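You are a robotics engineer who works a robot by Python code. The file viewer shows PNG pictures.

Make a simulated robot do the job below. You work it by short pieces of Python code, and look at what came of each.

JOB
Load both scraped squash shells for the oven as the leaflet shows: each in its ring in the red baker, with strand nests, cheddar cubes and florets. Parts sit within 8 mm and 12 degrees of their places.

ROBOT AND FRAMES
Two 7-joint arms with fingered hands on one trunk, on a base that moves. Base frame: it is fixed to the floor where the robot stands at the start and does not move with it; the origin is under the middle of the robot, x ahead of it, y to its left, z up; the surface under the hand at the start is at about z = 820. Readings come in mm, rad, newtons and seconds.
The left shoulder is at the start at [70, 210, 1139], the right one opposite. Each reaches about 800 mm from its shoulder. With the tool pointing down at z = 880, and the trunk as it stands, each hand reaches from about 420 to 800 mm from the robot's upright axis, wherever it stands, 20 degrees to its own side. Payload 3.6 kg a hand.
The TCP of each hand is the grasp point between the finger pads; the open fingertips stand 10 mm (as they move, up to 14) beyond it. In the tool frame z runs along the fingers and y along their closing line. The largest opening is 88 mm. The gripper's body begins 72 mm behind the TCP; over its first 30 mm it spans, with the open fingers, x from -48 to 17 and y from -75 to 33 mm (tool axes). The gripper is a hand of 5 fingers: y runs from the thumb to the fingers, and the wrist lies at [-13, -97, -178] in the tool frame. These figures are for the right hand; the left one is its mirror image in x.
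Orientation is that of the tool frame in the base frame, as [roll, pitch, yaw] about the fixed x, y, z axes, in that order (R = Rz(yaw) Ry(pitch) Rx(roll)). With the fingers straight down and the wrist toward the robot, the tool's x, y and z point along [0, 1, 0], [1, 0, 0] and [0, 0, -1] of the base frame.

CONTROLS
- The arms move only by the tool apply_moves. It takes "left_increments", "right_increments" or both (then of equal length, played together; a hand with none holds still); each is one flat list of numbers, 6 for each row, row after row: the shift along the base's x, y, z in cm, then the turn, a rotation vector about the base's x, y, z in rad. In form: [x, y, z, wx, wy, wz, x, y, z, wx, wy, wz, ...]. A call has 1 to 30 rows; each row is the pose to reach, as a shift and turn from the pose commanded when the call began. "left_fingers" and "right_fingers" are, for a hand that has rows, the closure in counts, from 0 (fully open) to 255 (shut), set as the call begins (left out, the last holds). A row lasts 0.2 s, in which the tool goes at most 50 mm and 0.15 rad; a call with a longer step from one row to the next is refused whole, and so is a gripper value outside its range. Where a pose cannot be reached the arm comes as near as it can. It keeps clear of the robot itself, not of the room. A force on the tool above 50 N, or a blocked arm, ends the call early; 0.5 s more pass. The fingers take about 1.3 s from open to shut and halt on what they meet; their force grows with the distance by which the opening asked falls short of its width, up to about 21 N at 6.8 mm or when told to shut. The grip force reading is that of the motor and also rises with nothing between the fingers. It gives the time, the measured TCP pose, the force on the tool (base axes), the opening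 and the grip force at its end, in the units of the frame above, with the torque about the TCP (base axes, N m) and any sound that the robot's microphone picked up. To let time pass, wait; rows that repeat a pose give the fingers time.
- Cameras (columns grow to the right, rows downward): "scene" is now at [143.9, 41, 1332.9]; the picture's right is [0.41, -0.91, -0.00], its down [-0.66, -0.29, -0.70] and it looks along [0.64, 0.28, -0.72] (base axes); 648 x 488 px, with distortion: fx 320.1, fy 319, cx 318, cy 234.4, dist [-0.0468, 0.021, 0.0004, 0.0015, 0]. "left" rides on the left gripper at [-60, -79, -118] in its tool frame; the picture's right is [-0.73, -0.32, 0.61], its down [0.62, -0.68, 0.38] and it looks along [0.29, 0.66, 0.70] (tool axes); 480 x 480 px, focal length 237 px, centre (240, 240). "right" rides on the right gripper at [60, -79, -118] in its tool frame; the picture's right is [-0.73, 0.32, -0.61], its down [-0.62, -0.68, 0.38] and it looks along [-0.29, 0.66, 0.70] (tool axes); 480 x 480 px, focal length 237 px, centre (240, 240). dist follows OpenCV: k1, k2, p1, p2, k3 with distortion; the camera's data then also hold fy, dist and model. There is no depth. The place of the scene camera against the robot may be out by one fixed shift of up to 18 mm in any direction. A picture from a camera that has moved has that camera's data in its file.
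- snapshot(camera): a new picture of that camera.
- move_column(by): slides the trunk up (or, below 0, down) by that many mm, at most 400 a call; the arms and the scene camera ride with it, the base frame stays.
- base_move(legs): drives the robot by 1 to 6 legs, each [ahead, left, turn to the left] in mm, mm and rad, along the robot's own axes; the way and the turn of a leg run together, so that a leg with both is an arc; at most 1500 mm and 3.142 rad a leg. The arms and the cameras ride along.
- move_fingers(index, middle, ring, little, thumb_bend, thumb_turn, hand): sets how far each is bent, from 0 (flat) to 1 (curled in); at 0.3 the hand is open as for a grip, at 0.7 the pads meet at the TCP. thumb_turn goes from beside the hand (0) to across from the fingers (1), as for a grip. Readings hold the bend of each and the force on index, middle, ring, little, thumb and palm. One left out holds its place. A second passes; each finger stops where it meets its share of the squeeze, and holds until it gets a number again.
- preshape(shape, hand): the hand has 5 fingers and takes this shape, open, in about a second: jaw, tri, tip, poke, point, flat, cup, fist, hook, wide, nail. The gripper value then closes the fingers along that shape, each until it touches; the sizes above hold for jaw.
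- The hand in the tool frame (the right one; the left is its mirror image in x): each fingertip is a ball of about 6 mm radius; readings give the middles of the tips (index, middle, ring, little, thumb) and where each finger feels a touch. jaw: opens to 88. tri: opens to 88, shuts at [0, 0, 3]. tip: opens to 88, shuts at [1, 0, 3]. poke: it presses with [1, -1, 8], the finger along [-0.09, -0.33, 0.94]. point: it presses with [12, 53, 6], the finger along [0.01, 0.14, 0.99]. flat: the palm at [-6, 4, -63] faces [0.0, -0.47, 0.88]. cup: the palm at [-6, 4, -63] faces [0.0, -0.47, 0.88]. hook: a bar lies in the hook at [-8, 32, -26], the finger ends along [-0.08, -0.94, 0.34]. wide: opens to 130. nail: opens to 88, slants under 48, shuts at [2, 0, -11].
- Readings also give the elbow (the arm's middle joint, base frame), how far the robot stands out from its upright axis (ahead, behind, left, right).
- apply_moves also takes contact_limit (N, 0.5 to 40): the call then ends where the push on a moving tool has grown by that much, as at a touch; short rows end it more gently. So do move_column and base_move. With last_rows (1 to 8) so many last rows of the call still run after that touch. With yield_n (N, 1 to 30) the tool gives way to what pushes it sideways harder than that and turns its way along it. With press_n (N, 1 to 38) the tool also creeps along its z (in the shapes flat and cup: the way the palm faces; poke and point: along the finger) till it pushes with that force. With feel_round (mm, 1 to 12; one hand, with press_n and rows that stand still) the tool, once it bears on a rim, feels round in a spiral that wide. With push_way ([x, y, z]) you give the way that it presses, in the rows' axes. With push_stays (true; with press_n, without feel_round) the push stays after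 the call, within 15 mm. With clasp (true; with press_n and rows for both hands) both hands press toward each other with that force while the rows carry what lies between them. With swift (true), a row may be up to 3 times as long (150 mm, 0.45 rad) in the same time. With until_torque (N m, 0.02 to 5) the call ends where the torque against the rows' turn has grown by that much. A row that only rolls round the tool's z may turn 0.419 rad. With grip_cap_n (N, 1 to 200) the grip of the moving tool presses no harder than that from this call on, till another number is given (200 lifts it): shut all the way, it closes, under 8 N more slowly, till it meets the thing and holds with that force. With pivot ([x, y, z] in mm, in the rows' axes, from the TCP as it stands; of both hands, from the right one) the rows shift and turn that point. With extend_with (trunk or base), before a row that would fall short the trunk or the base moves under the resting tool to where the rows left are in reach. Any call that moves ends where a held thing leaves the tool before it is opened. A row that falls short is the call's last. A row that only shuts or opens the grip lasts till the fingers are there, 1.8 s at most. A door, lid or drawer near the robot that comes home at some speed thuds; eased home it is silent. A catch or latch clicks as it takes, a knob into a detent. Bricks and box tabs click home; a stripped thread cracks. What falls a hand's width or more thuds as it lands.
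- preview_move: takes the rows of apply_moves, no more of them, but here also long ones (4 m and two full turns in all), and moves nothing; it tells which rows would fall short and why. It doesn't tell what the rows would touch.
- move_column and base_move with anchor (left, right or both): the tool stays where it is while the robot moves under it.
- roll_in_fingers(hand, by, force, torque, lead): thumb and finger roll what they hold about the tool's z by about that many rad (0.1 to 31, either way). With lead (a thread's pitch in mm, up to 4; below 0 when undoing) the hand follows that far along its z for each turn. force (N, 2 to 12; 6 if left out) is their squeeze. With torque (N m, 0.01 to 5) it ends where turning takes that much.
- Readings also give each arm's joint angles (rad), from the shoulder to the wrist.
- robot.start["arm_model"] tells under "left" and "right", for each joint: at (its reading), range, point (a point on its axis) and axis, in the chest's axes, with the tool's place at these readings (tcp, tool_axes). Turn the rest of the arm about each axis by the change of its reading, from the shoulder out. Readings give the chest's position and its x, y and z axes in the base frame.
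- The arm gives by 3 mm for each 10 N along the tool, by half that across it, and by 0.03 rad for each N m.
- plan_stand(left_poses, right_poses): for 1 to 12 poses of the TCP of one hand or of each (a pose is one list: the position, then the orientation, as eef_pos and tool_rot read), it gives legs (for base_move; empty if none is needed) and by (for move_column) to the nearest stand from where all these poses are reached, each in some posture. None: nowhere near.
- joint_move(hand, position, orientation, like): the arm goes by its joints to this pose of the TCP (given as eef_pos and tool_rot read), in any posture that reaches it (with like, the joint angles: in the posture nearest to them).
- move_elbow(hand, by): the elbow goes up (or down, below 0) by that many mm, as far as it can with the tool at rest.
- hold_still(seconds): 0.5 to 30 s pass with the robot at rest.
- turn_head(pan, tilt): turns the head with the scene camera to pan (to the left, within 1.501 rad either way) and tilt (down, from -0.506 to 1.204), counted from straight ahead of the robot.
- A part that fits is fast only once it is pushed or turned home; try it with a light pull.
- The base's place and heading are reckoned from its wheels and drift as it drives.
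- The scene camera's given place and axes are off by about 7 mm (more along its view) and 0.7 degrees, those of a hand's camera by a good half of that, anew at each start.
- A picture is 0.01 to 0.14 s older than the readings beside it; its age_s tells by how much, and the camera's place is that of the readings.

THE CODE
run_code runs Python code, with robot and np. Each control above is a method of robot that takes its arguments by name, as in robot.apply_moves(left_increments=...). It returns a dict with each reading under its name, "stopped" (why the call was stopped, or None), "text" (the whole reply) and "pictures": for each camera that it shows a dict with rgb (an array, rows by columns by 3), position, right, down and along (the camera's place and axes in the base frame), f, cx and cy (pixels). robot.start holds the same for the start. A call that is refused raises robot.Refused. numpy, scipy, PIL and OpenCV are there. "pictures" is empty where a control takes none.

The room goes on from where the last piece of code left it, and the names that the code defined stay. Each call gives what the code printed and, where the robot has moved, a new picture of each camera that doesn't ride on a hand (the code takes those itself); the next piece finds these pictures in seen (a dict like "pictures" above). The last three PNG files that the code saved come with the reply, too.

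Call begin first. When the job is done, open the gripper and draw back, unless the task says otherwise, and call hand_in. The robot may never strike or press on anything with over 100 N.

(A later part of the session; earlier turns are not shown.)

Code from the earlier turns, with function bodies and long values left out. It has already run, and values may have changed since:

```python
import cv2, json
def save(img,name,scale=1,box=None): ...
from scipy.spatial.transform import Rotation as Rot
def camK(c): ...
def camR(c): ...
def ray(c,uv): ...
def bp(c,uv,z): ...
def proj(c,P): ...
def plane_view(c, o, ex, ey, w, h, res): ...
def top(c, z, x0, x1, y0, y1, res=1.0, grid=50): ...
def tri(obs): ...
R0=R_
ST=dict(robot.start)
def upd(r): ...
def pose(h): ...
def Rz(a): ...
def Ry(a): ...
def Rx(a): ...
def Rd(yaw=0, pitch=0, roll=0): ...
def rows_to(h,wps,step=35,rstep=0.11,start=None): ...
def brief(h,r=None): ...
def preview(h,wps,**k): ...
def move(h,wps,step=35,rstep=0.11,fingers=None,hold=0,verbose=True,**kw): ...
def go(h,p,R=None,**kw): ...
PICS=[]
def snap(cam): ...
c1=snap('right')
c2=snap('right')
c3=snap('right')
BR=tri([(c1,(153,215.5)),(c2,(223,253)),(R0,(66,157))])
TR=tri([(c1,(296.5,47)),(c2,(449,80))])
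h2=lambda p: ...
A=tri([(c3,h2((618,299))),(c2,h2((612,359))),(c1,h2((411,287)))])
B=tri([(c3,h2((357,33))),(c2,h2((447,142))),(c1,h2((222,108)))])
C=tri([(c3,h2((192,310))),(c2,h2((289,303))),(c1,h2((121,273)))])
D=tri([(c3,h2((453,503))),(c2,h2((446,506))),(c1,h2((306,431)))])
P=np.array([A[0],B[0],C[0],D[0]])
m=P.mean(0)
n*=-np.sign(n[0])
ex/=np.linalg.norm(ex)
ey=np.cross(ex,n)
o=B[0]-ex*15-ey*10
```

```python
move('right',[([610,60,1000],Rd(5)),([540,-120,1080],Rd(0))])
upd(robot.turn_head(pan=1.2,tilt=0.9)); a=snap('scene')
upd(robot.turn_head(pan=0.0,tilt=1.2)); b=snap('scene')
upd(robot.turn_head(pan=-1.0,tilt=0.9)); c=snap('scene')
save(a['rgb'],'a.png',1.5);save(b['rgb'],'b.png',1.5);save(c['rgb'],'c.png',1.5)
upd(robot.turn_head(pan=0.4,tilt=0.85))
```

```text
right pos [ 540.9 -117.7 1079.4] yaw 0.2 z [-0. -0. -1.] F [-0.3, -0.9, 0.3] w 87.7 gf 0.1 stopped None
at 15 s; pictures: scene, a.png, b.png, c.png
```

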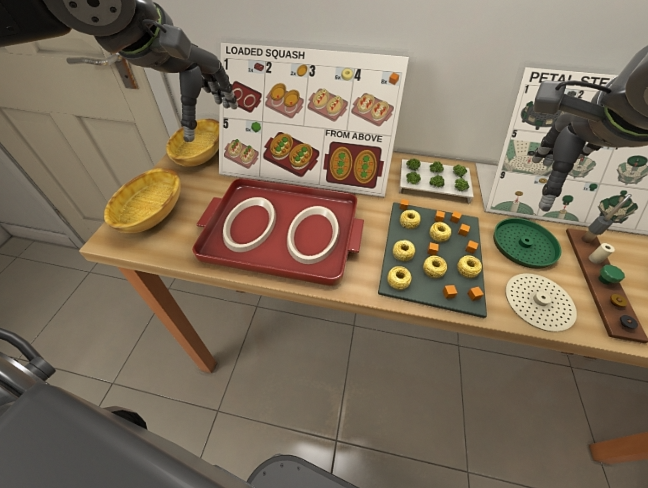

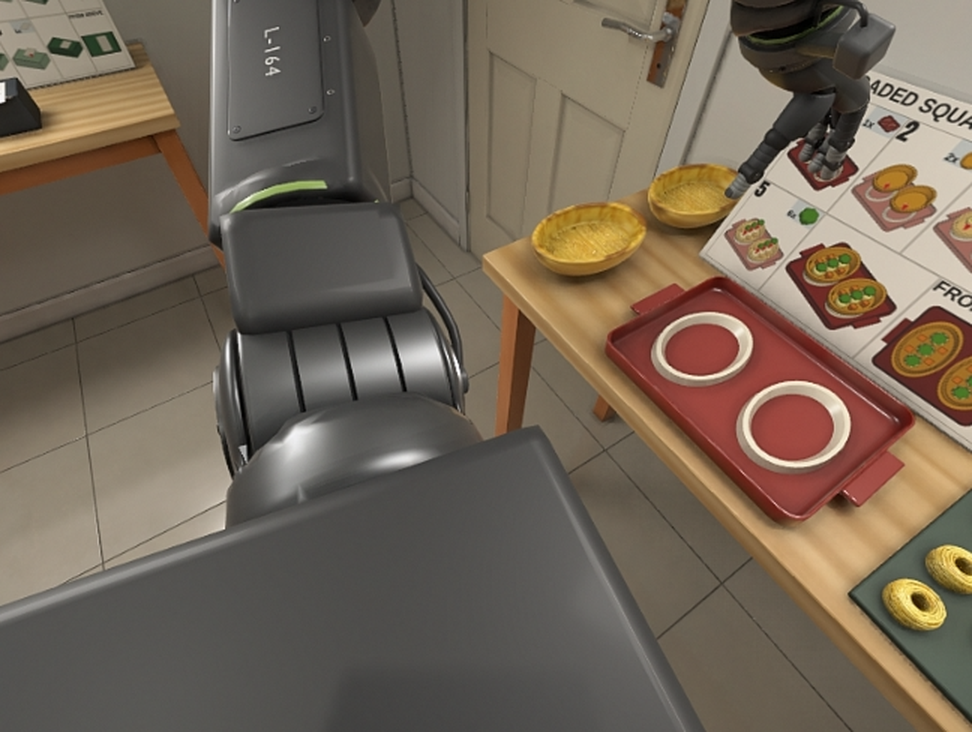

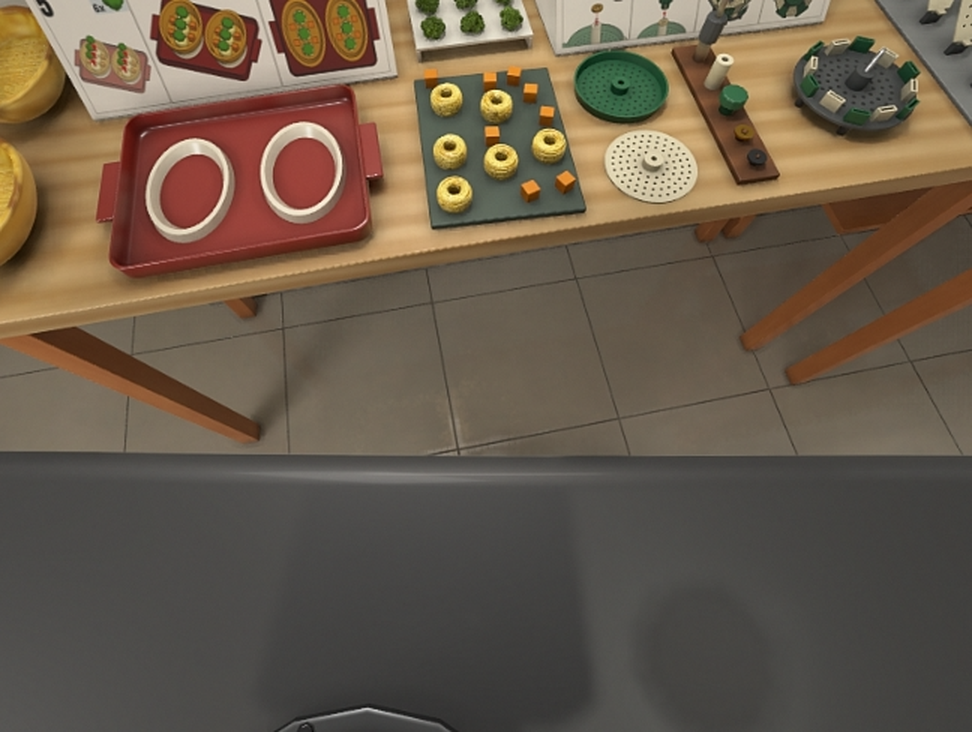

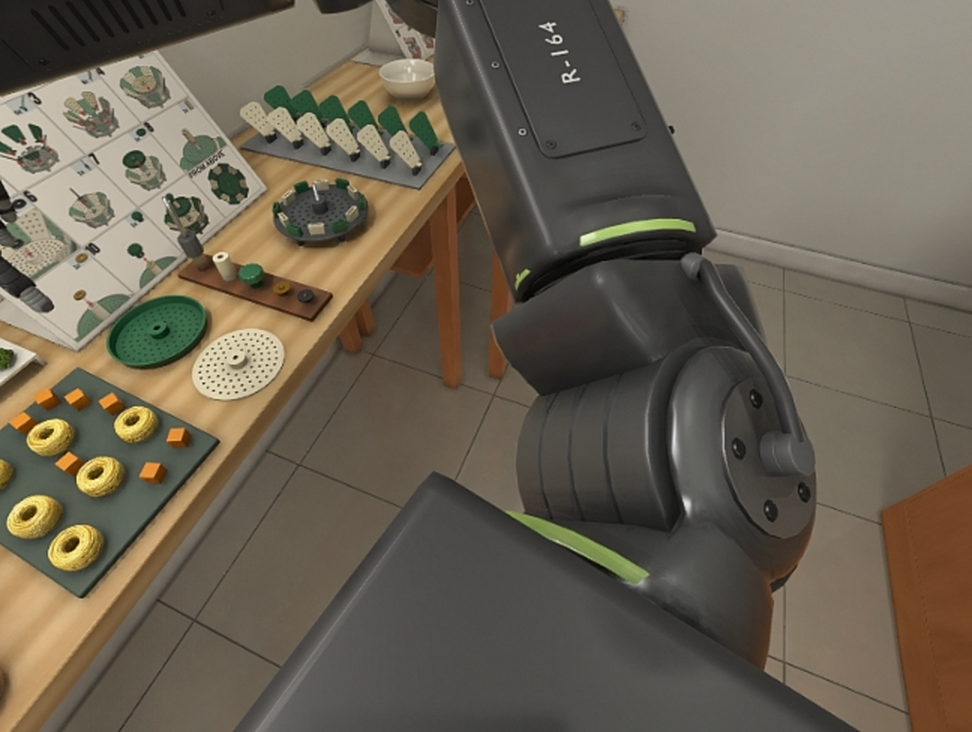

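```python
r=upd(robot.base_move(legs=[[60,190,0.19]])); print(r['text'])
upd(robot.turn_head(pan=0.3,tilt=0.85))
```

```text
time_s: 16.6
left_eef_pos: [438.8, 605.8, 1102.7]
left_tool_rot: [-3.137, 0.004, 1.761]
left_ft_force: [-0.1, -0.4, -0.4]
left_torque: [0.0, -0.03, 0.02]
left_gripper_width: 87.7
left_grip_force: 0.0
left_shape: jaw
left_bend: [0.3, 0.3, 0.3, 0.3, 0.3, 0.97]
left_finger forces: [0.1, 0.1, 0.0, 0.0, 0.0, 0.0]
left_fingertips: [[-5.1, 48.7, 1.8], [8.7, 49.7, 3.2], [22.5, 50.4, 0.1], [35.7, 48.8, -16.2], [-0.2, -50.3, 0.6]]
left_joint angles: [-0.176, 1.962, 0.466, 2.07, 1.627, -1.103, 0.728]
left_elbow: [67.0, 697.3, 1259.2]
right_eef_pos: [594.6, 183.0, 1079.5]
right_tool_rot: [-3.137, 0.003, 1.764]
right_ft_force: [0.2, -0.8, 0.0]
right_torque: [-0.04, 0.02, -0.01]
right_gripper_width: 87.7
right_grip_force: 0.2
right_shape: jaw
right_bend: [0.3, 0.3, 0.3, 0.3, 0.3, 0.97]
right_finger forces: [0.1, 0.0, 0.1, 0.0, 0.1, 0.0]
right_fingertips: [[5.4, 49.4, 2.8], [-9.2, 50.4, 3.3], [-23.2, 50.5, 0.2], [-35.4, 47.3, -15.6], [-0.7, -49.6, 0.7]]
right_joint angles: [2.197, 0.668, -1.95, 1.883, 1.431, -1.206, 1.239]
right_elbow: [395.7, -121.9, 1278.3]
trunk travel left (down, up): [-671.0, 269.0]
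robot x, y, heading: [44.6, 195.8, 0.193]
stands out: [605.0, 267.0, 568.0, 448.0]
chest position: [43.6, 198.5, 1135.3]
chest axes: [[0.982, 0.1887, -0.0028], [-0.1887, 0.982, -0.0019], [0.0023, 0.0024, 1.0]]
head pan, tilt: [0.4, 0.85]
at 18 s; pictures: scene
```

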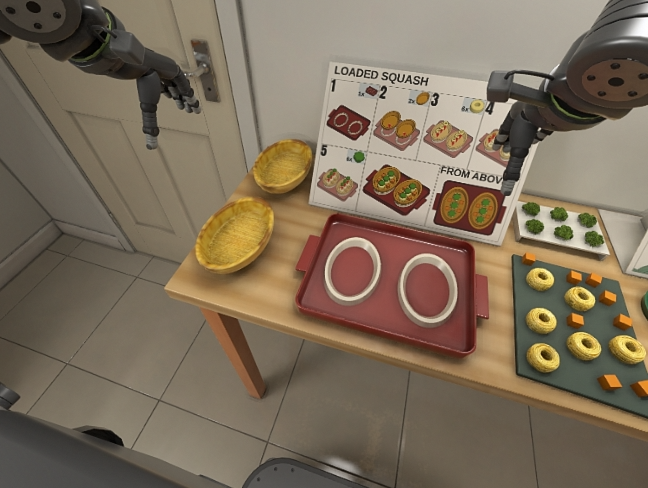

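```python
TH=11.0; WB=Rz(TH)   # base = WB @ work
def pose(h):
    return WB.T@np.array(ST[h+'_eef_pos'],float), WB.T@Rot.from_euler('xyz',ST[h+'_tool_rot']).as_matrix()
def toB(rows): return np.c_[rows[:,:3]@WB.T,rows[:,3:]@WB.T]
def force(h): return WB.T@np.array(ST[h+'_ft_force'])
def torque(h): return WB.T@np.array(ST[h+'_torque'])
def brief(h,r=None):
    p,R=pose(h)
    yaw=np.degrees(np.arctan2(R[1,1],R[0,1]))
    print(h,'pos',np.round(p,1),'yaw %.1f'%yaw,'z',R[:,2],'F',np.round(force(h),1),'w',ST[h+'_gripper_width'],'gf',ST[h+'_grip_force'],'stopped',ST.get('stopped'))
def preview(h,wps,**k):
    rows=toB(rows_to(h,wps,step=k.get('step',100),rstep=k.get('rstep',0.3)))
    r=robot.preview_move(**{h+'_increments':rows.ravel().tolist()})
    t=r['text'].split('\n'); print('\n'.join(x for x in t if 'fingertips' not in x)); return r
def move(h,wps,step=35,rstep=0.11,fingers=None,hold=0,verbose=True,**kw):
    rows=toB(rows_to(h,wps,step,rstep))
    if hold: rows=np.vstack([rows]+[rows[-1:]]*hold)
    if len(rows)>30: raise Exception('too many rows %d'%len(rows))
    a={h+'_increments':[float(x) for x in rows.ravel()]}
    if fingers is not None: a[h+'_fingers']=int(fingers)
    r=upd(robot.apply_moves(**a,**kw))
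    if verbose: brief(h)
    return r
def camW(c):
    c=dict(c)
    for k in('position','right','down','along'): c[k]=WB.T@np.array(c[k],float)
    return c
def snap(cam):
    r=robot.snapshot(camera=cam); c=camW(r['pictures'][cam]); c['cam']=cam
    if cam!='scene': c['tcp']=pose(cam)
    c['base']=ST['robot x, y, heading']; c['nom']={k:c[k].copy() for k in('position','right','down','along')}
    PICS.append(c); c['id']=len(PICS)-1
    return c
PICS=[]
def elbow(h): return WB.T@np.array(ST[h+'_elbow'])
brief('left');brief('right')
l1=snap('left'); s1=snap('scene')
save(l1['rgb'],'a.png',2)
save(top(s1,875,400,1000,-300,650,0.8),'b.png')
```

```text
left pos [ 545.7  508.4 1102.2] yaw -0.1 z [-0. -0. -1.] F [ 0.6  1.1 -0.4] w 87.7 gf 0.1 stopped None
right pos [ 617.9   63.4 1080.1] yaw 0.0 z [-0. -0. -1.] F [ 0.2 -0.2  0.2] w 87.7 gf 0.1 stopped None
at 18 s; pictures: a.png, b.png
```

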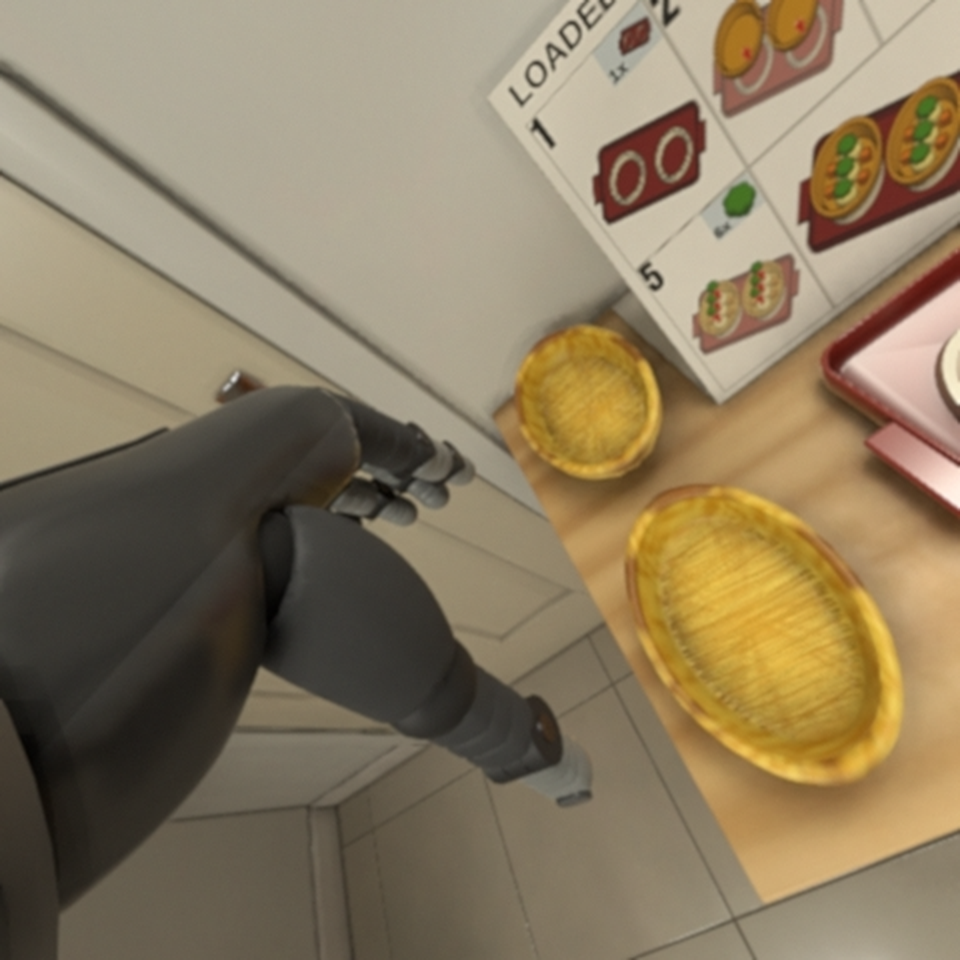

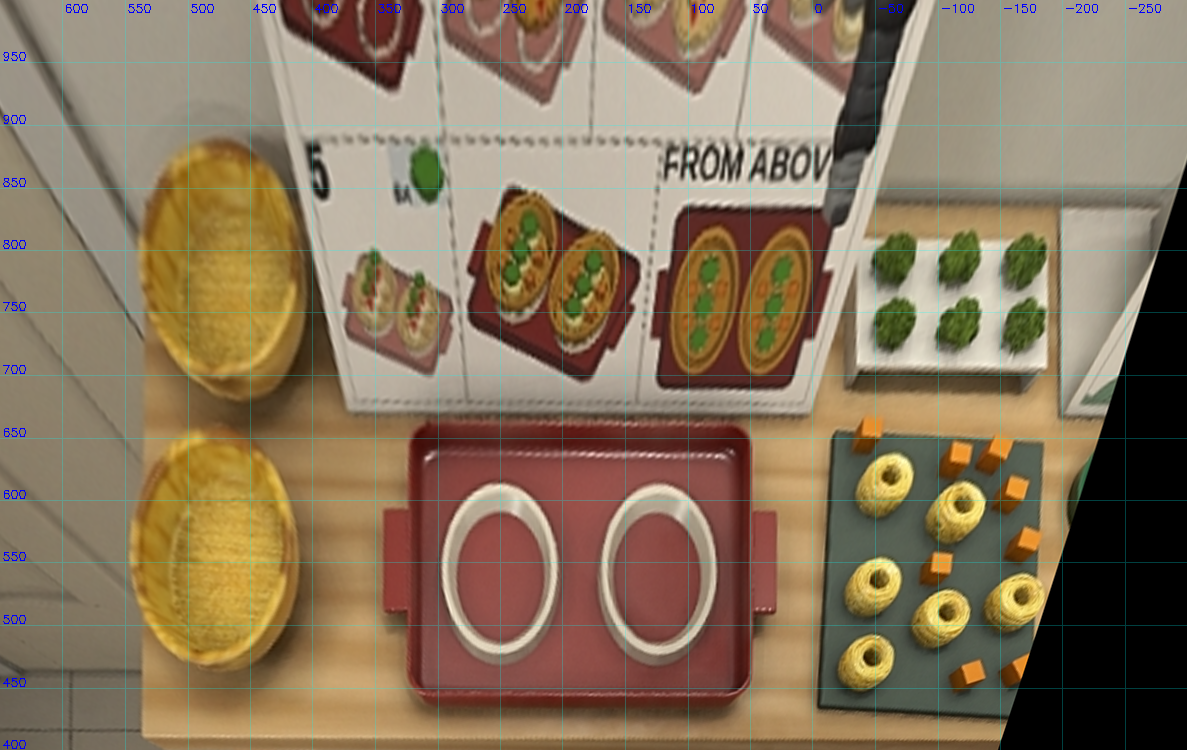

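```python
LV=[l1]
for p,R in [([560,440,1010],Rd(0)),([660,500,1010],Rd(-20)),([620,520,1010],Rd(-60)),([560,400,1010],Rd(-90))]:
    preview('left',[(p,R)])
    go('left',p,R,hold=2); print(elbow('left'),ST['left_joint angles'])
    LV.append(snap('left'))
def sheet(cs,name,sc=1.5,cols=2):
    ims=[cv2.resize(np.asarray(c['rgb']).astype(np.uint8),None,fx=sc,fy=sc,interpolation=cv2.INTER_CUBIC) if isinstance(c,dict) else c for c in cs]
    while len(ims)%cols: ims.append(np.zeros_like(ims[0]))
    save(np.vstack([np.hstack(ims[i:i+cols]) for i in range(0,len(ims),cols)]),name)
sheet(LV[1:],'a.png')
```

```text
every row is in reach
left pos [ 559.8  439.8 1012.5] yaw -0.1 z [-0. -0. -1.] F [-0.3  0.6  0.4] w 87.7 gf 0.1 stopped None
[ 253.73  639.23 1285.5 ] [-0.483, 2.162, 0.478, 2.21, 1.316, -0.857, 1.19]
every row is in reach
left pos [ 659.6  501.  1010.5] yaw -20.0 z [ 0.01 -0.   -1.  ] F [-0.7  0.5  0.1] w 87.7 gf 0.1 stopped None
[ 296.24  641.46 1248.9 ] [-0.792, 2.161, 0.648, 1.649, 1.883, -0.668, 0.126]
every row is in reach
left pos [ 619.9  519.1 1009.2] yaw -60.1 z [-0.  0. -1.] F [0.7 0.4 1.1] w 87.7 gf 0.1 stopped None
[ 291.88  657.28 1209.6 ] [-0.965, 2.044, 0.887, 1.464, 2.356, -1.044, -0.949]
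every row is in reach
left pos [ 559.5  400.4 1011.4] yaw -89.8 z [ 0.01 -0.   -1.  ] F [-0.2  0.4 -0.2] w 87.7 gf 0.0 stopped None
[ 312.84  639.86 1223.2 ] [-0.976, 2.149, 0.944, 1.717, 2.452, -1.087, -1.154]
at 25 s; pictures: scene, a.png
```

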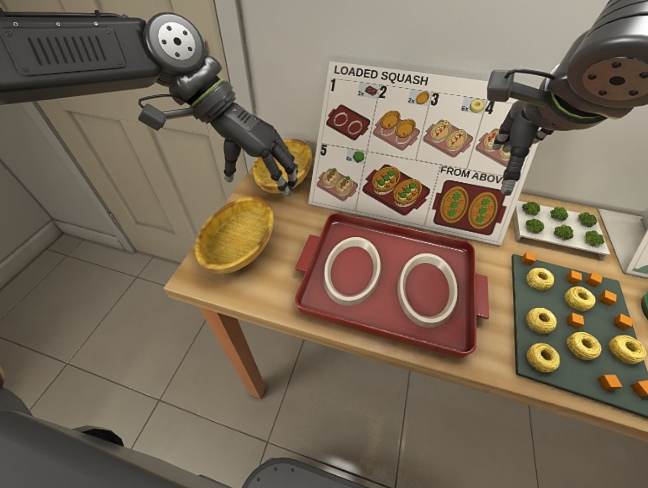

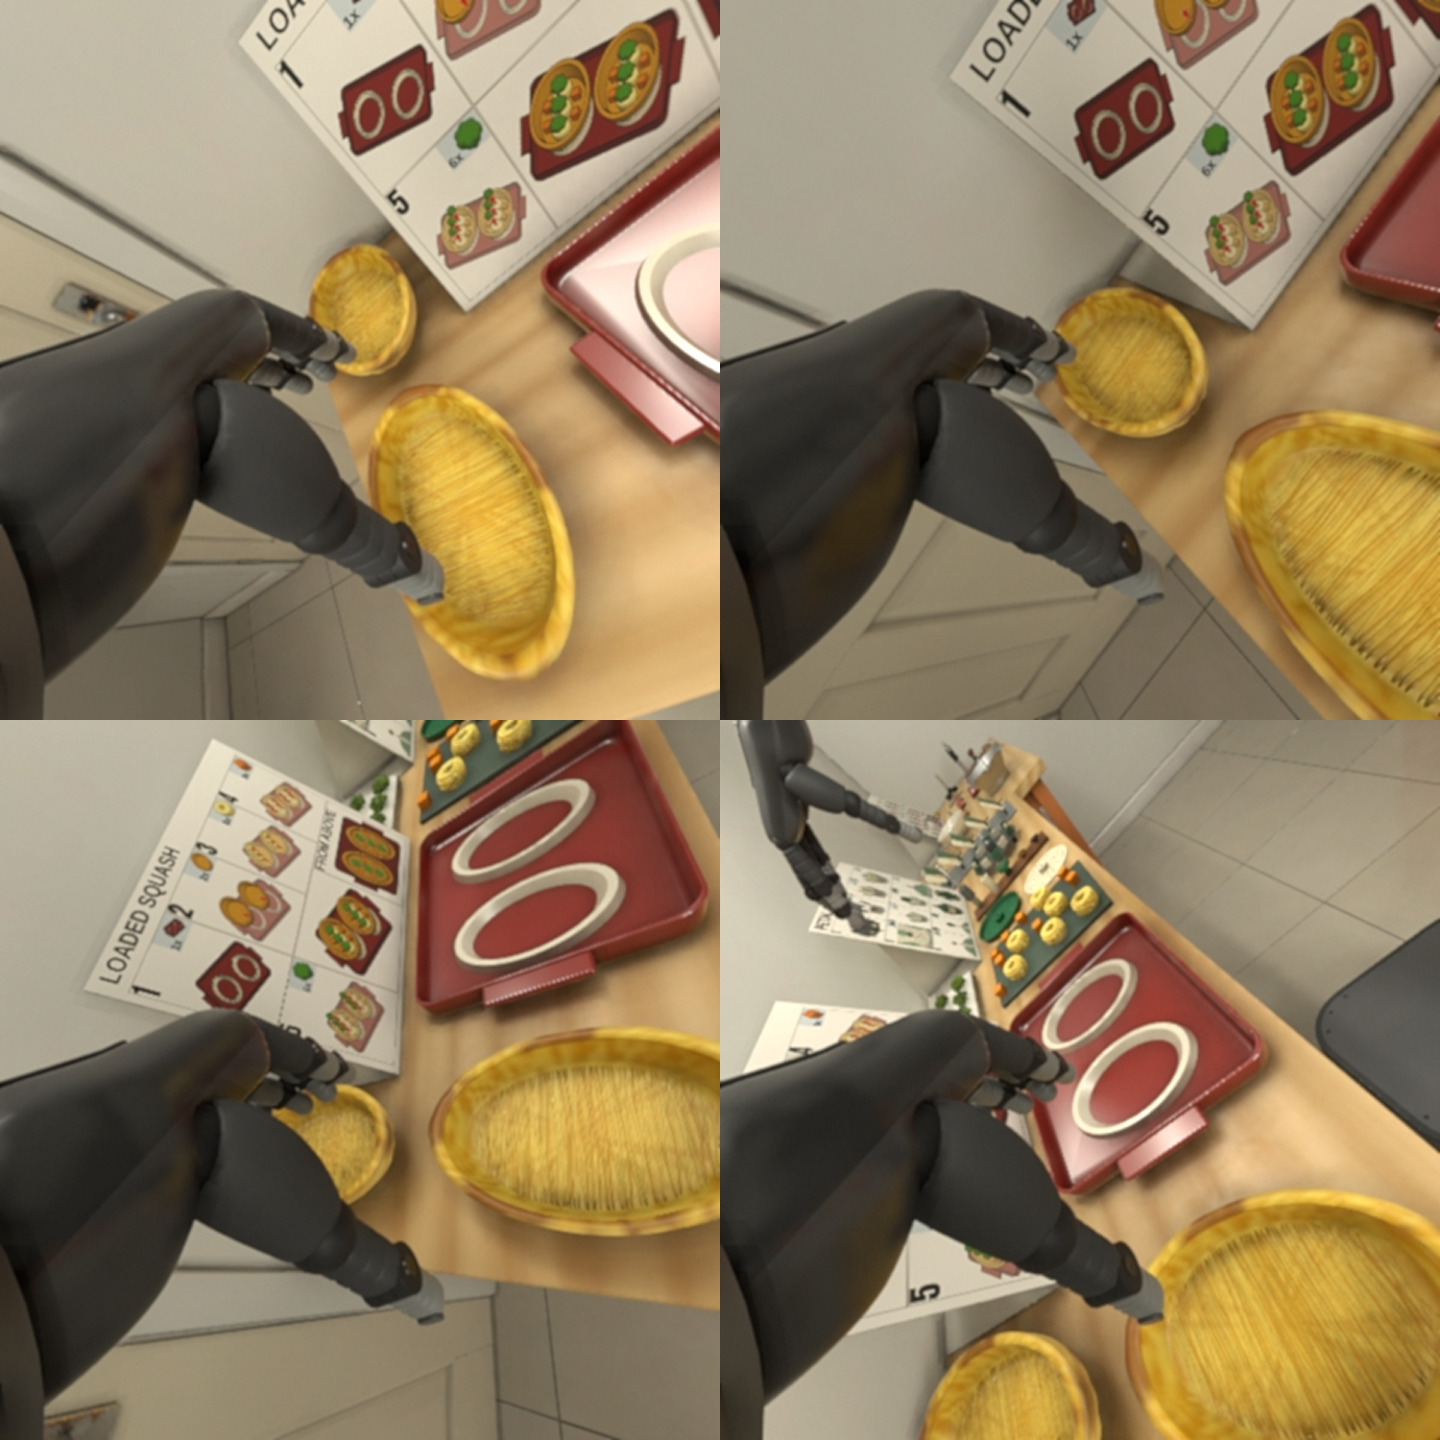

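```python
go('left',[560,540,1010],Rd(-90),hold=1); LV.append(snap('left'))
RV=[snap('right')]
for p,R in [([600,130,1000],Rd(0)),([600,80,1000],Rd(45)),([600,20,1000],Rd(85)),([620,-140,980],Rd(85)),([620,-190,980],Rd(45)),([600,-160,980],Rd(5)),([700,-120,980],Rd(10))]:
    r=preview('right',[(p,R)])
    if 'every row' not in r['text']: continue
    go('right',p,R,hold=2); print(elbow('right'),ST['right_joint angles'])
    RV.append(snap('right'))
sheet(RV[:4],'a.png');sheet(RV[4:],'b.png')
```

```text
left pos [ 559.3  540.1 1007.2] yaw -90.2 z [-0.  0. -1.] F [-0.9 -0.1  0.6] w 87.7 gf 0.1 stopped None
every row is in reach
right pos [ 599.3  130.5 1000.2] yaw 0.0 z [-0. -0. -1.] F [ 0.8 -0.3 -0.1] w 87.7 gf 0.0 stopped None
[ 400.82 -146.98 1258.1 ] [2.066, 0.487, -1.997, 1.955, 1.243, -1.173, 1.56]
every row is in reach
right pos [ 602.3   80.3 1000.4] yaw 45.0 z [ 0.    0.01 -1.  ] F [ 1.  -0.3  0.9] w 87.7 gf 0.2 stopped None
[ 361.44 -230.09 1216.8 ] [1.981, 0.813, -1.953, 1.909, 1.613, -0.778, 0.332]
every row is in reach
right pos [598.8  20.1 999.4] yaw 85.2 z [ 0.    0.01 -1.  ] F [ 0.1 -0.7 -0.1] w 87.7 gf 0.1 stopped None
[ 356.46 -244.71 1177.  ] [1.777, 0.888, -1.724, 1.609, 2.19, -1.126, -0.894]
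every row is in reach
right pos [ 618.1 -140.3  979.4] yaw 84.9 z [ 0.   -0.01 -1.  ] F [ 0.5 -0.1  0.2] w 87.7 gf 0.0 stopped None
[ 327.1  -275.17 1155.2 ] [1.695, 1.03, -1.693, 1.264, 2.251, -1.381, -1.312]
every row is in reach
right pos [ 621.3 -191.2  980.8] yaw 45.2 z [-0. -0. -1.] F [ 0.6 -0.3  0. ] w 87.7 gf 0.1 stopped None
[ 268.26 -309.06 1156.9 ] [1.813, 1.25, -1.805, 1.499, 2.021, -1.033, -0.653]
every row is in reach
right pos [ 600.5 -158.2  979.9] yaw 4.7 z [ 0.01  0.   -1.  ] F [-0.4  0.6  0.3] w 87.7 gf 0.0 stopped None
[ 242.44 -318.21 1158.7 ] [1.895, 1.335, -1.876, 1.944, 1.279, -0.995, 0.627]
every row is in reach
right pos [ 701.5 -119.8  979.8] yaw 10.0 z [-0.01  0.   -1.  ] F [-0.3 -0.6  0.1] w 87.7 gf 0.0 stopped None
[ 338.32 -264.11 1175.6 ] [1.833, 0.983, -1.873, 1.518, 1.468, -0.895, 0.429]
at 40 s; pictures: scene, a.png, b.png
```

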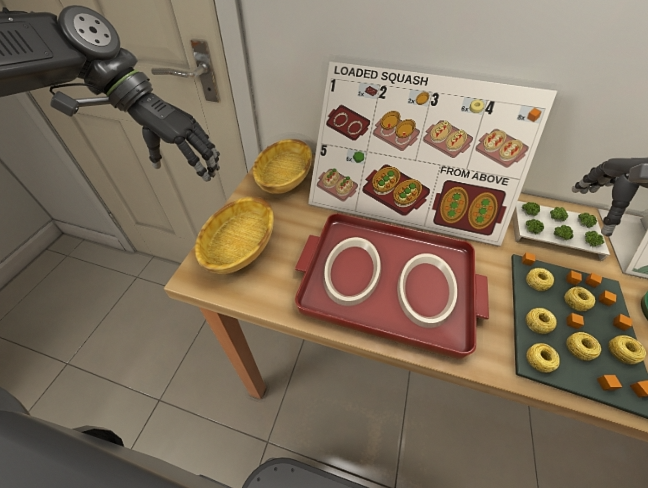

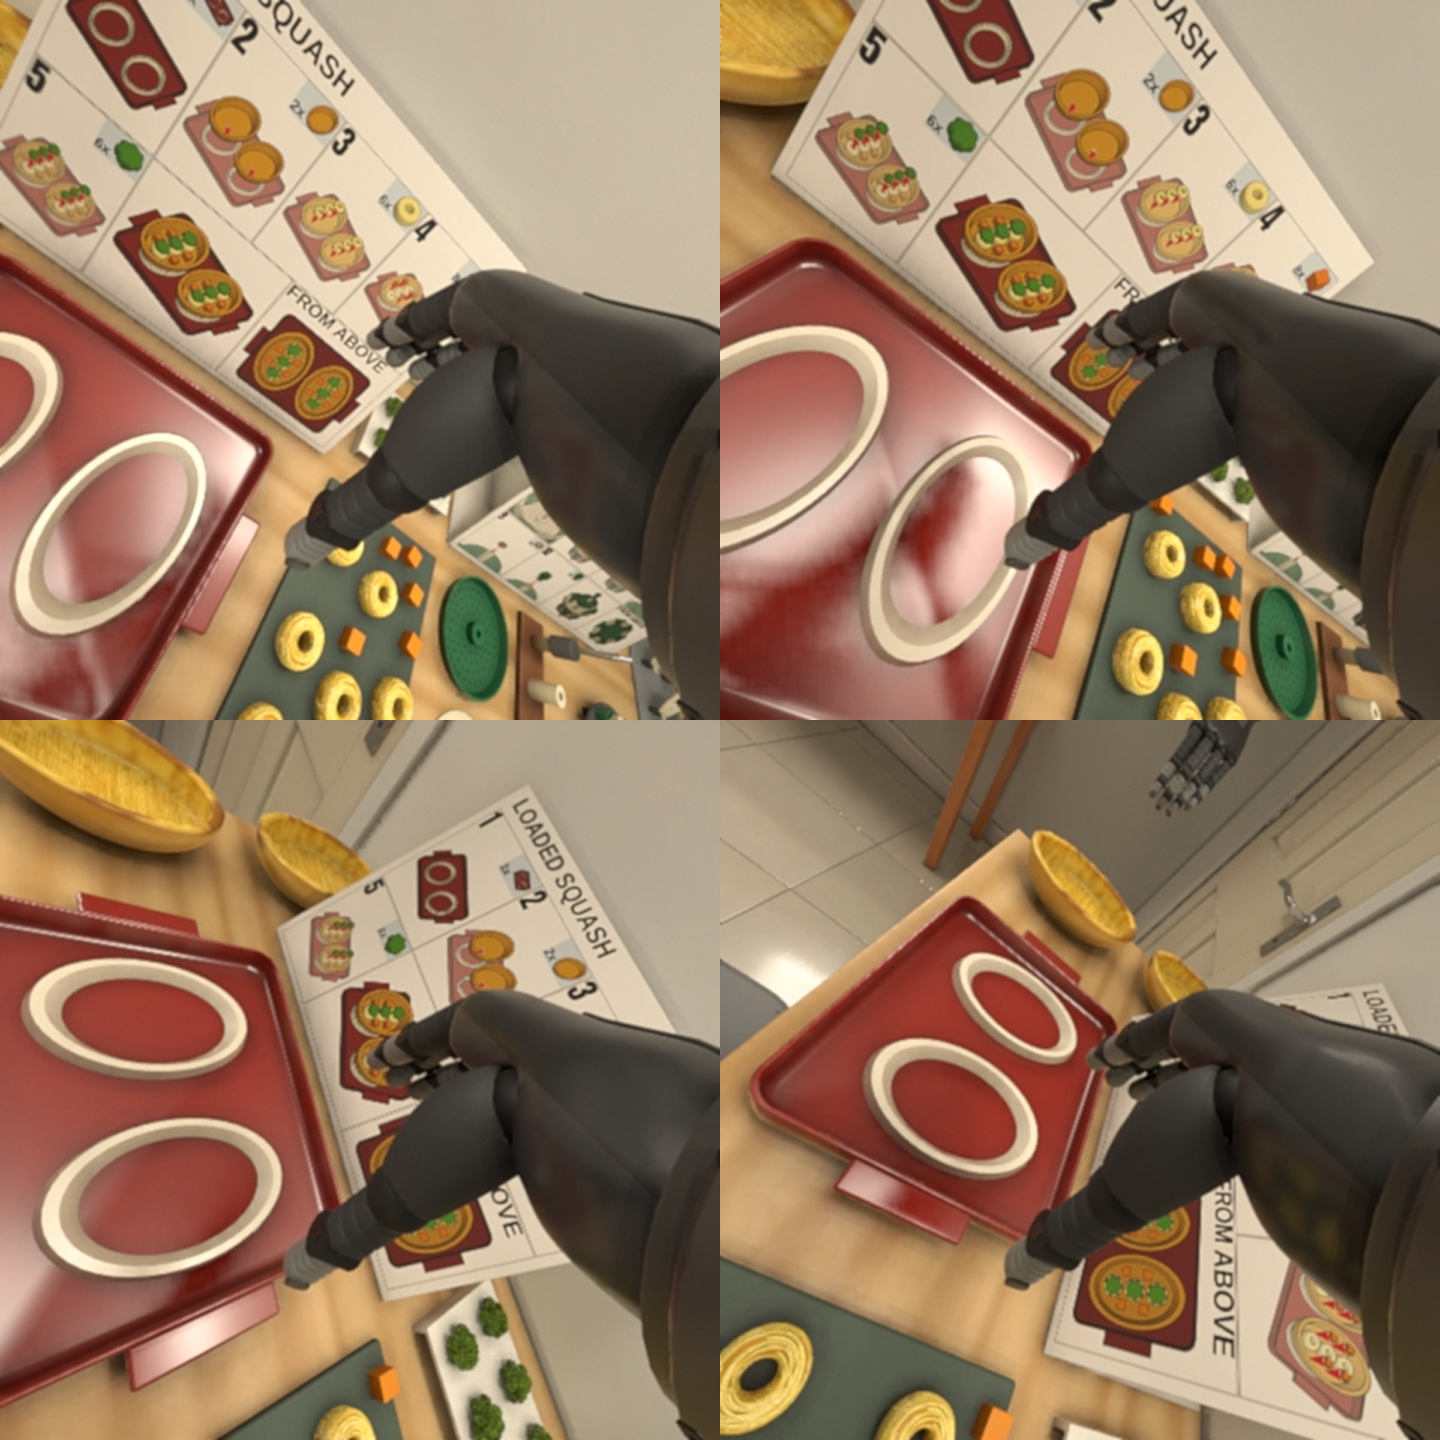

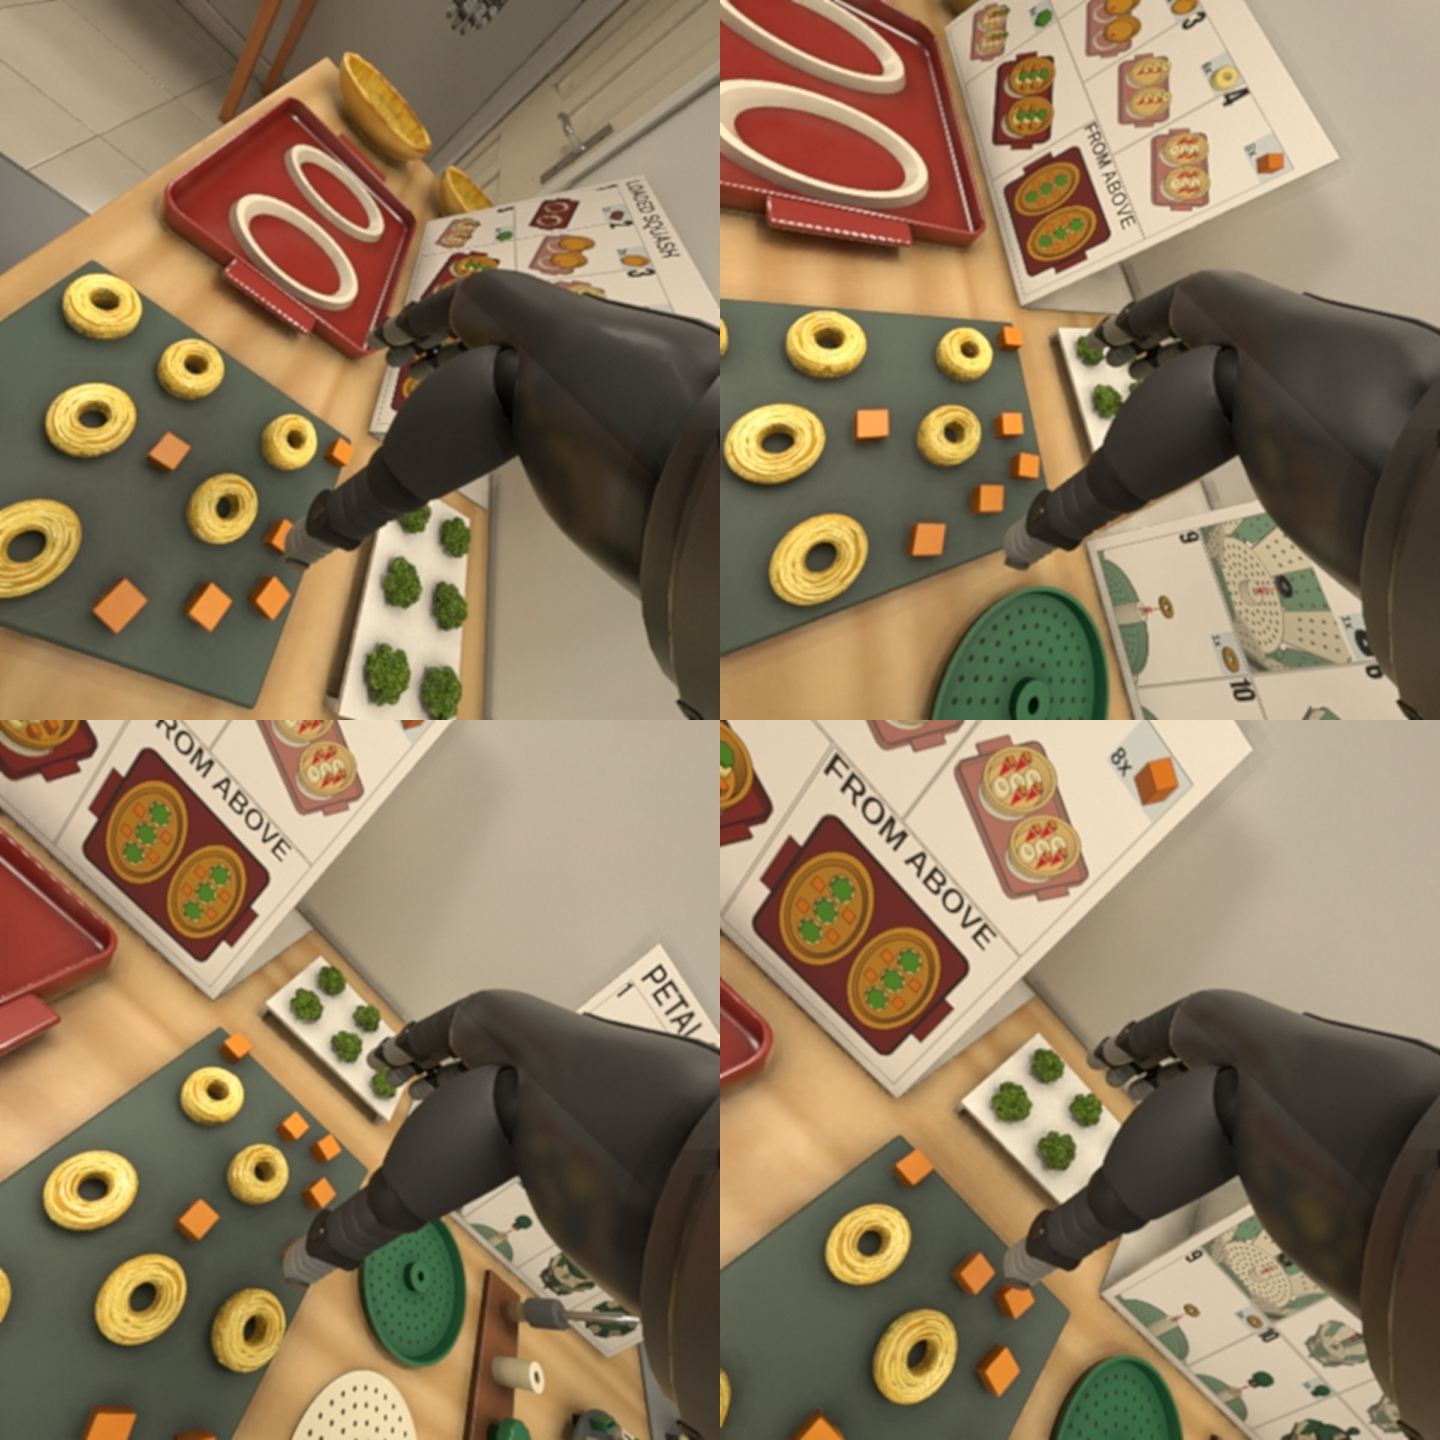

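```python
from scipy.optimize import least_squares
s2=snap('scene')
# hand masks (jaw open)
mR=np.zeros((480,480),np.uint8); cv2.fillPoly(mR,[np.array([[238,222],[270,192],[325,172],[480,205],[480,480],[420,480],[415,390],[345,315],[290,340],[240,372],[200,386],[182,372],[188,345],[245,295],[262,262]])],1)
mL=np.zeros((480,480),np.uint8); cv2.fillPoly(mL,[np.array([[0,235],[85,208],[150,186],[185,195],[243,225],[215,270],[245,320],[302,375],[300,410],[270,408],[190,372],[130,345],[100,400],[35,480],[0,480]])],1)
MASK={'right':mR,'left':mL}
def gray(im): return cv2.cvtColor(im,cv2.COLOR_RGB2GRAY).astype(np.float32)
def visible(c,P,marg=6):
    uv=proj(c,P); H,W=c['rgb'].shape[:2]
    ok=(uv[:,0]>marg)&(uv[:,0]<W-marg)&(uv[:,1]>marg)&(uv[:,1]<H-marg)
    if not ok.all(): return False
    m=MASK.get(c['cam'])
    return m is None or not m[uv[:,1].astype(int),uv[:,0].astype(int)].any()
def track(P,ex,ey,views,half=12,srch=10,res=0.5,thr=0.85):
    n=np.cross(ex,ey); cand=[]
    cor=np.array([P+a*half*ex+b*half*ey for a in(-1,0,1) for b in(-1,0,1)])
    for c in views:
        if not visible(c,cor,2): continue
        v=c['position']-P; ca=abs(v@n)/np.linalg.norm(v)
        if ca<0.4: continue
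        uv=proj(c,[P,P+ex,P+ey]); sc=np.linalg.svd(uv[1:]-uv[0])[1].min()
        if sc<0.33: continue
        cand.append((sc,c))
    if len(cand)<3: return None
    cand.sort(key=lambda x:-x[0]); ref=cand[len(cand)//4][1]
    N=int(half/res);M=int((half+srch)/res)
    T=gray(plane_view(ref,P-half*ex-half*ey,ex,ey,2*N+1,2*N+1,res)); T=cv2.GaussianBlur(T,(0,0),1.5)
    obs=[]
    for sc,c in cand:
        I=gray(plane_view(c,P-M*res*ex-M*res*ey,ex,ey,2*M+1,2*M+1,res)); I=cv2.GaussianBlur(I,(0,0),1.5)
        m=cv2.matchTemplate(I,T,cv2.TM_CCOEFF_NORMED); _,mx,_,(j,i)=cv2.minMaxLoc(m)
        if mx<thr or not(0<i<m.shape[0]-1 and 0<j<m.shape[1]-1): continue
        dj=0.5*(m[i,j-1]-m[i,j+1])/(m[i,j-1]-2*m[i,j]+m[i,j+1]); di=0.5*(m[i-1,j]-m[i+1,j])/(m[i-1,j]-2*m[i,j]+m[i+1,j])
        Q=P+(j+dj-(M-N))*res*ex+(i+di-(M-N))*res*ey
        obs.append((c,proj(c,Q)[0]))
    return obs if len(obs)>=3 else None
def feats(c,o,ex,ey,w,h,n=80,mind=14):
    I=gray(plane_view(c,o,ex,ey,w,h,1.0)); pts=cv2.goodFeaturesToTrack(I,n,0.05,mind,blockSize=9).reshape(-1,2)
    return [o+p[0]*ex+p[1]*ey for p in pts]
lo=np.array([729,385,826.]); lex=np.array([0,-1,0.]); ley=-np.array([np.sin(np.radians(28)),0,np.cos(np.radians(28))])
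lo=lo-ley*300
save(np.vstack([np.hstack([plane_view(c,lo-lex*20,lex,ley,470,330,1.0) for c in cs]) for cs in ([RV[0],RV[1],RV[2]],[RV[5],LV[1],LV[3]],[s2,LV[0],RV[7]])]),'a.png')
```

```text
at 40 s; pictures: a.png
```

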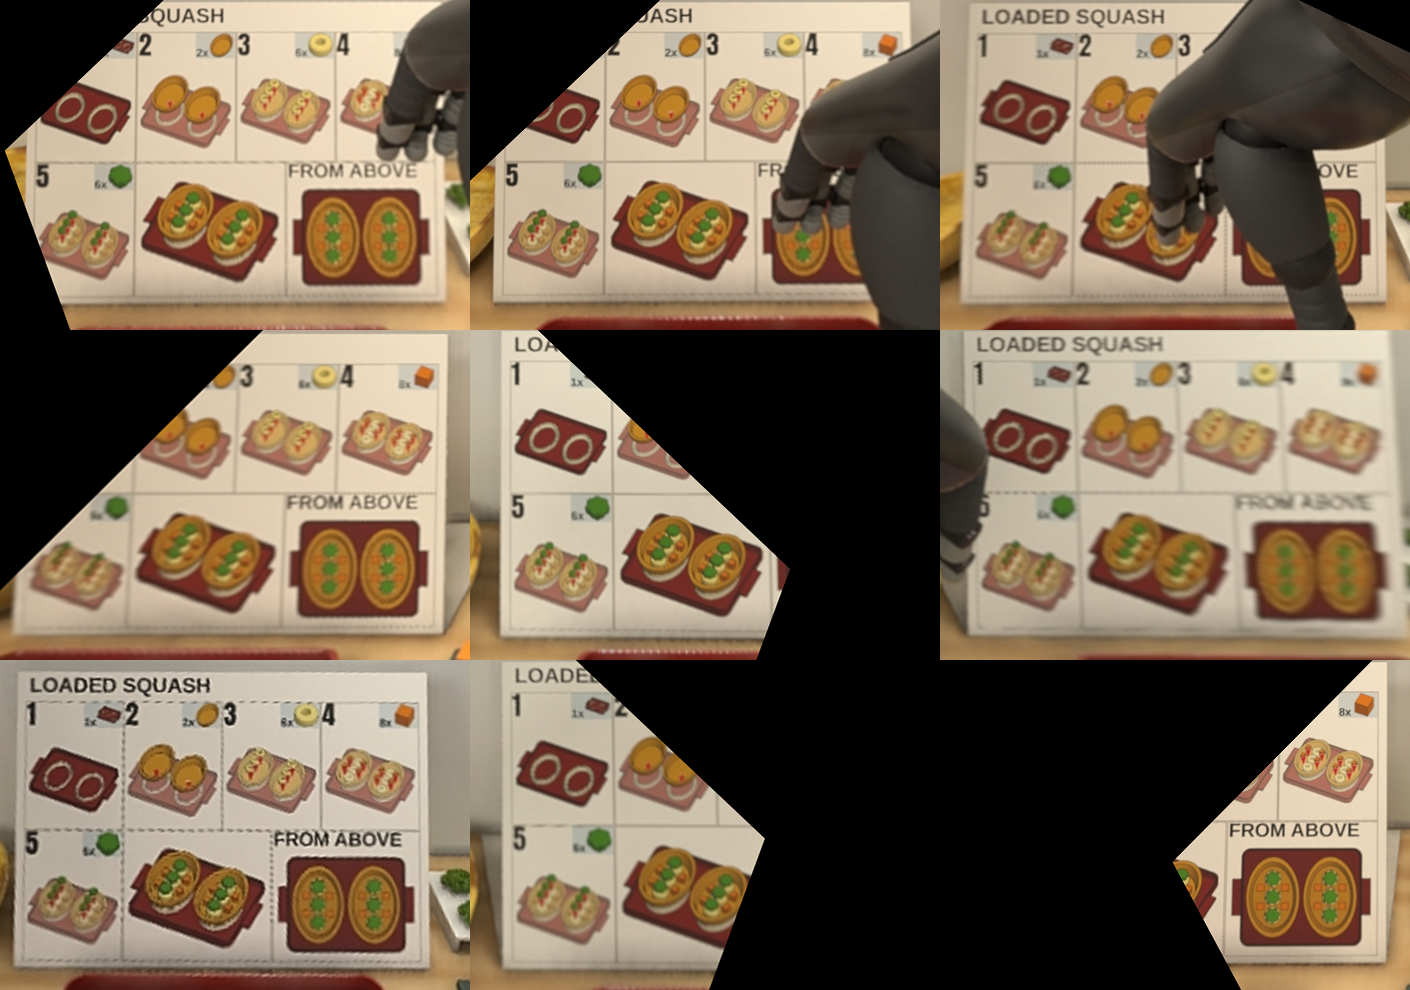

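```python
VIEWS=LV+RV+[s2]
CAL={'left':np.zeros(6),'right':np.zeros(6),'scene':np.zeros(6)}
def applycal(c,cal=None,dv=None):
    cal=CAL[c['cam']] if cal is None else cal
    n=c['nom']; Rc=camR(n).T  # columns: cam axes in W
    p=n['position']+Rc@cal[:3]; Rn=Rc@Rot.from_rotvec(cal[3:6]).as_matrix()
    if dv is not None:
        Rv=Rot.from_rotvec(dv[3:]).as_matrix(); t=c['tcp'][0] if 'tcp' in c else p
        p=t+Rv@(p-t)+dv[:3]; Rn=Rv@Rn
    c['position']=p; c['right'],c['down'],c['along']=Rn.T
    return c
def BA(tracks,views,sp=0.6,sr=0.0025,fixcal=False):
    cams=['left','right','scene']; vid={c['id']:i for i,c in enumerate(views)}
    P0=np.array([tri(o)[0] for o in tracks]); nv=len(views)
    byv=[[] for _ in views]
    for k,o in enumerate(tracks):
        for c,uv in o: byv[vid[c['id']]].append((k,uv[0],uv[1]))
    byv=[np.array(b).reshape(-1,3) for b in byv]
    sc=np.array([1,1,1,.003,.003,.003])
    cal0=np.array([CAL[k] for k in cams])
    def res(x,raw=False):
        cal=x[:18].reshape(3,6)*sc; dv=x[18:18+6*nv].reshape(nv,6)*sc; P=x[18+6*nv:].reshape(-1,3); out=[]
        for i,c in enumerate(views):
            applycal(c,cal[cams.index(c['cam'])],dv[i]); b=byv[i]
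            out.append(((proj(c,P[b[:,0].astype(int)])-b[:,1:])/0.3).ravel() if len(b) else np.zeros(0))
        if raw: return out
        e=np.concatenate(out); e=np.sign(e)*np.sqrt(2*(np.sqrt(1+e*e)-1))
        pr=np.array([[4,4,4,.007,.007,.007]]*2+[[12,12,12,.015,.015,.015]])
        pc=(cal/pr) if not fixcal else (cal-cal0)/pr*50
        return np.r_[e,pc.ravel(),(dv/np.array([sp]*3+[sr]*3)).ravel()]
    from scipy.sparse import lil_matrix
    x0=np.r_[(cal0/sc).ravel(),np.zeros(6*nv),P0.ravel()]
    m=len(res(x0)); S=lil_matrix((m,len(x0)),dtype=int); r=0
    for i,c in enumerate(views):
        ci=cams.index(c['cam'])
        for k in byv[i][:,0].astype(int):
            S[r:r+2,ci*6:ci*6+6]=1;S[r:r+2,18+6*i:24+6*i]=1;S[r:r+2,18+6*nv+3*k:21+6*nv+3*k]=1;r+=2
    for j in range(18+6*nv): S[r+j,j]=1
    from scipy.optimize._numdiff import approx_derivative,group_columns
    g=group_columns(S.tocsc()); x=x0; lam=1e-3; f=res(x)
    for it in range(40):
        J=approx_derivative(res,x,method='2-point',sparsity=(S.tocsc(),g),abs_step=1e-4); H=(J.T@J).toarray(); gr=J.T@f
        while True:
            dx=-np.linalg.solve(H+lam*np.eye(len(x)),gr); f2=res(x+dx)
            if f2@f2<=f@f or lam>1e4: break
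            lam*=10
        d=f@f-f2@f2; x=x+dx;f=f2;lam=max(lam/10,1e-6)
        if d<1e-2: break
    out=res(x,True); cov=np.linalg.inv(H); sd=np.sqrt(np.diag(cov))[:18].reshape(3,6)*sc
    cal=x[:18].reshape(3,6)*sc; dv=x[18:18+6*nv].reshape(nv,6)*sc
    for i,k in enumerate(cams): CAL[k]=cal[i]; print(k,cal[i][:3],np.degrees(cal[i][3:]),'sd',sd[i][:3],np.degrees(sd[i][3:]))
    for i,c in enumerate(views): print(c['id'],c['cam'],len(byv[i]),'med %.2f'%(np.median(np.abs(out[i]))*0.3 if len(out[i]) else 0),dv[i][:3],np.degrees(dv[i][3:]))
    return x[18+6*nv:].reshape(-1,3)
pts=feats(s2,lo+lex*10+ley*15,lex,ley,390,270,n=110,mind=16)
TR1=[t for t in (track(p,lex,ley,VIEWS,half=16,srch=14) for p in pts) if t]
print(len(pts),len(TR1))
PL=BA(TR1,VIEWS)
```

```text
95 82
left [-1.16 -4.44  6.19] [-0.22 -0.18 -0.17] sd [1.81 1.48 2.01] [0.13 0.14 0.1 ]
right [ 1.5   2.06 -0.71] [-0.21  0.1   0.2 ] sd [1.77 1.29 1.98] [0.12 0.1  0.09]
scene [ 18.56   2.75 -15.49] [ 0.32 -0.26 -0.3 ] sd [6.69 6.36 3.06] [0.53 0.53 0.27]
0 left 44 med 0.04 [ 0.08  0.14 -0.05] [ 0.04 -0.02  0.02]
2 left 37 med 0.04 [-0.08 -0.18 -0.34] [-0.    0.08  0.07]
3 left 39 med 0.04 [0.21 0.21 0.66] [-0.06 -0.07  0.02]
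4 left 59 med 0.05 [-0.22  0.16 -0.3 ] [0.06 0.01 0.01]
5 left 1 med 0.05 [-0.11 -0.29 -0.  ] [-0.03  0.01 -0.07]
6 left 0 med 0.00 [0. 0. 0.] [0. 0. 0.]
7 right 62 med 0.03 [-0.01 -0.23  0.66] [-0.03 -0.13 -0.05]
8 right 52 med 0.04 [ 0.55 -0.35 -0.33] [-0.02  0.06 -0.06]
9 right 43 med 0.03 [-0.19  0.06 -0.12] [0.02 0.01 0.  ]
10 right 8 med 0.06 [0.26 0.2  0.09] [-0.05  0.01 -0.03]
11 right 4 med 0.01 [ 0.07 -0.05 -0.02] [-0.01  0.01 -0.03]
12 right 37 med 0.05 [-0.17 -0.38  0.22] [-0.02 -0.04  0.02]
13 right 8 med 0.03 [-0.17  0.67  0.33] [ 0.1  -0.04  0.14]
14 right 14 med 0.03 [-0.18  0.1  -0.82] [-0.05  0.08 -0.04]
15 scene 23 med 0.05 [-0.02 -0.05  0.02] [ 0.   -0.01  0.01]
at 40 s; pictures: none, as the robot has not moved
```

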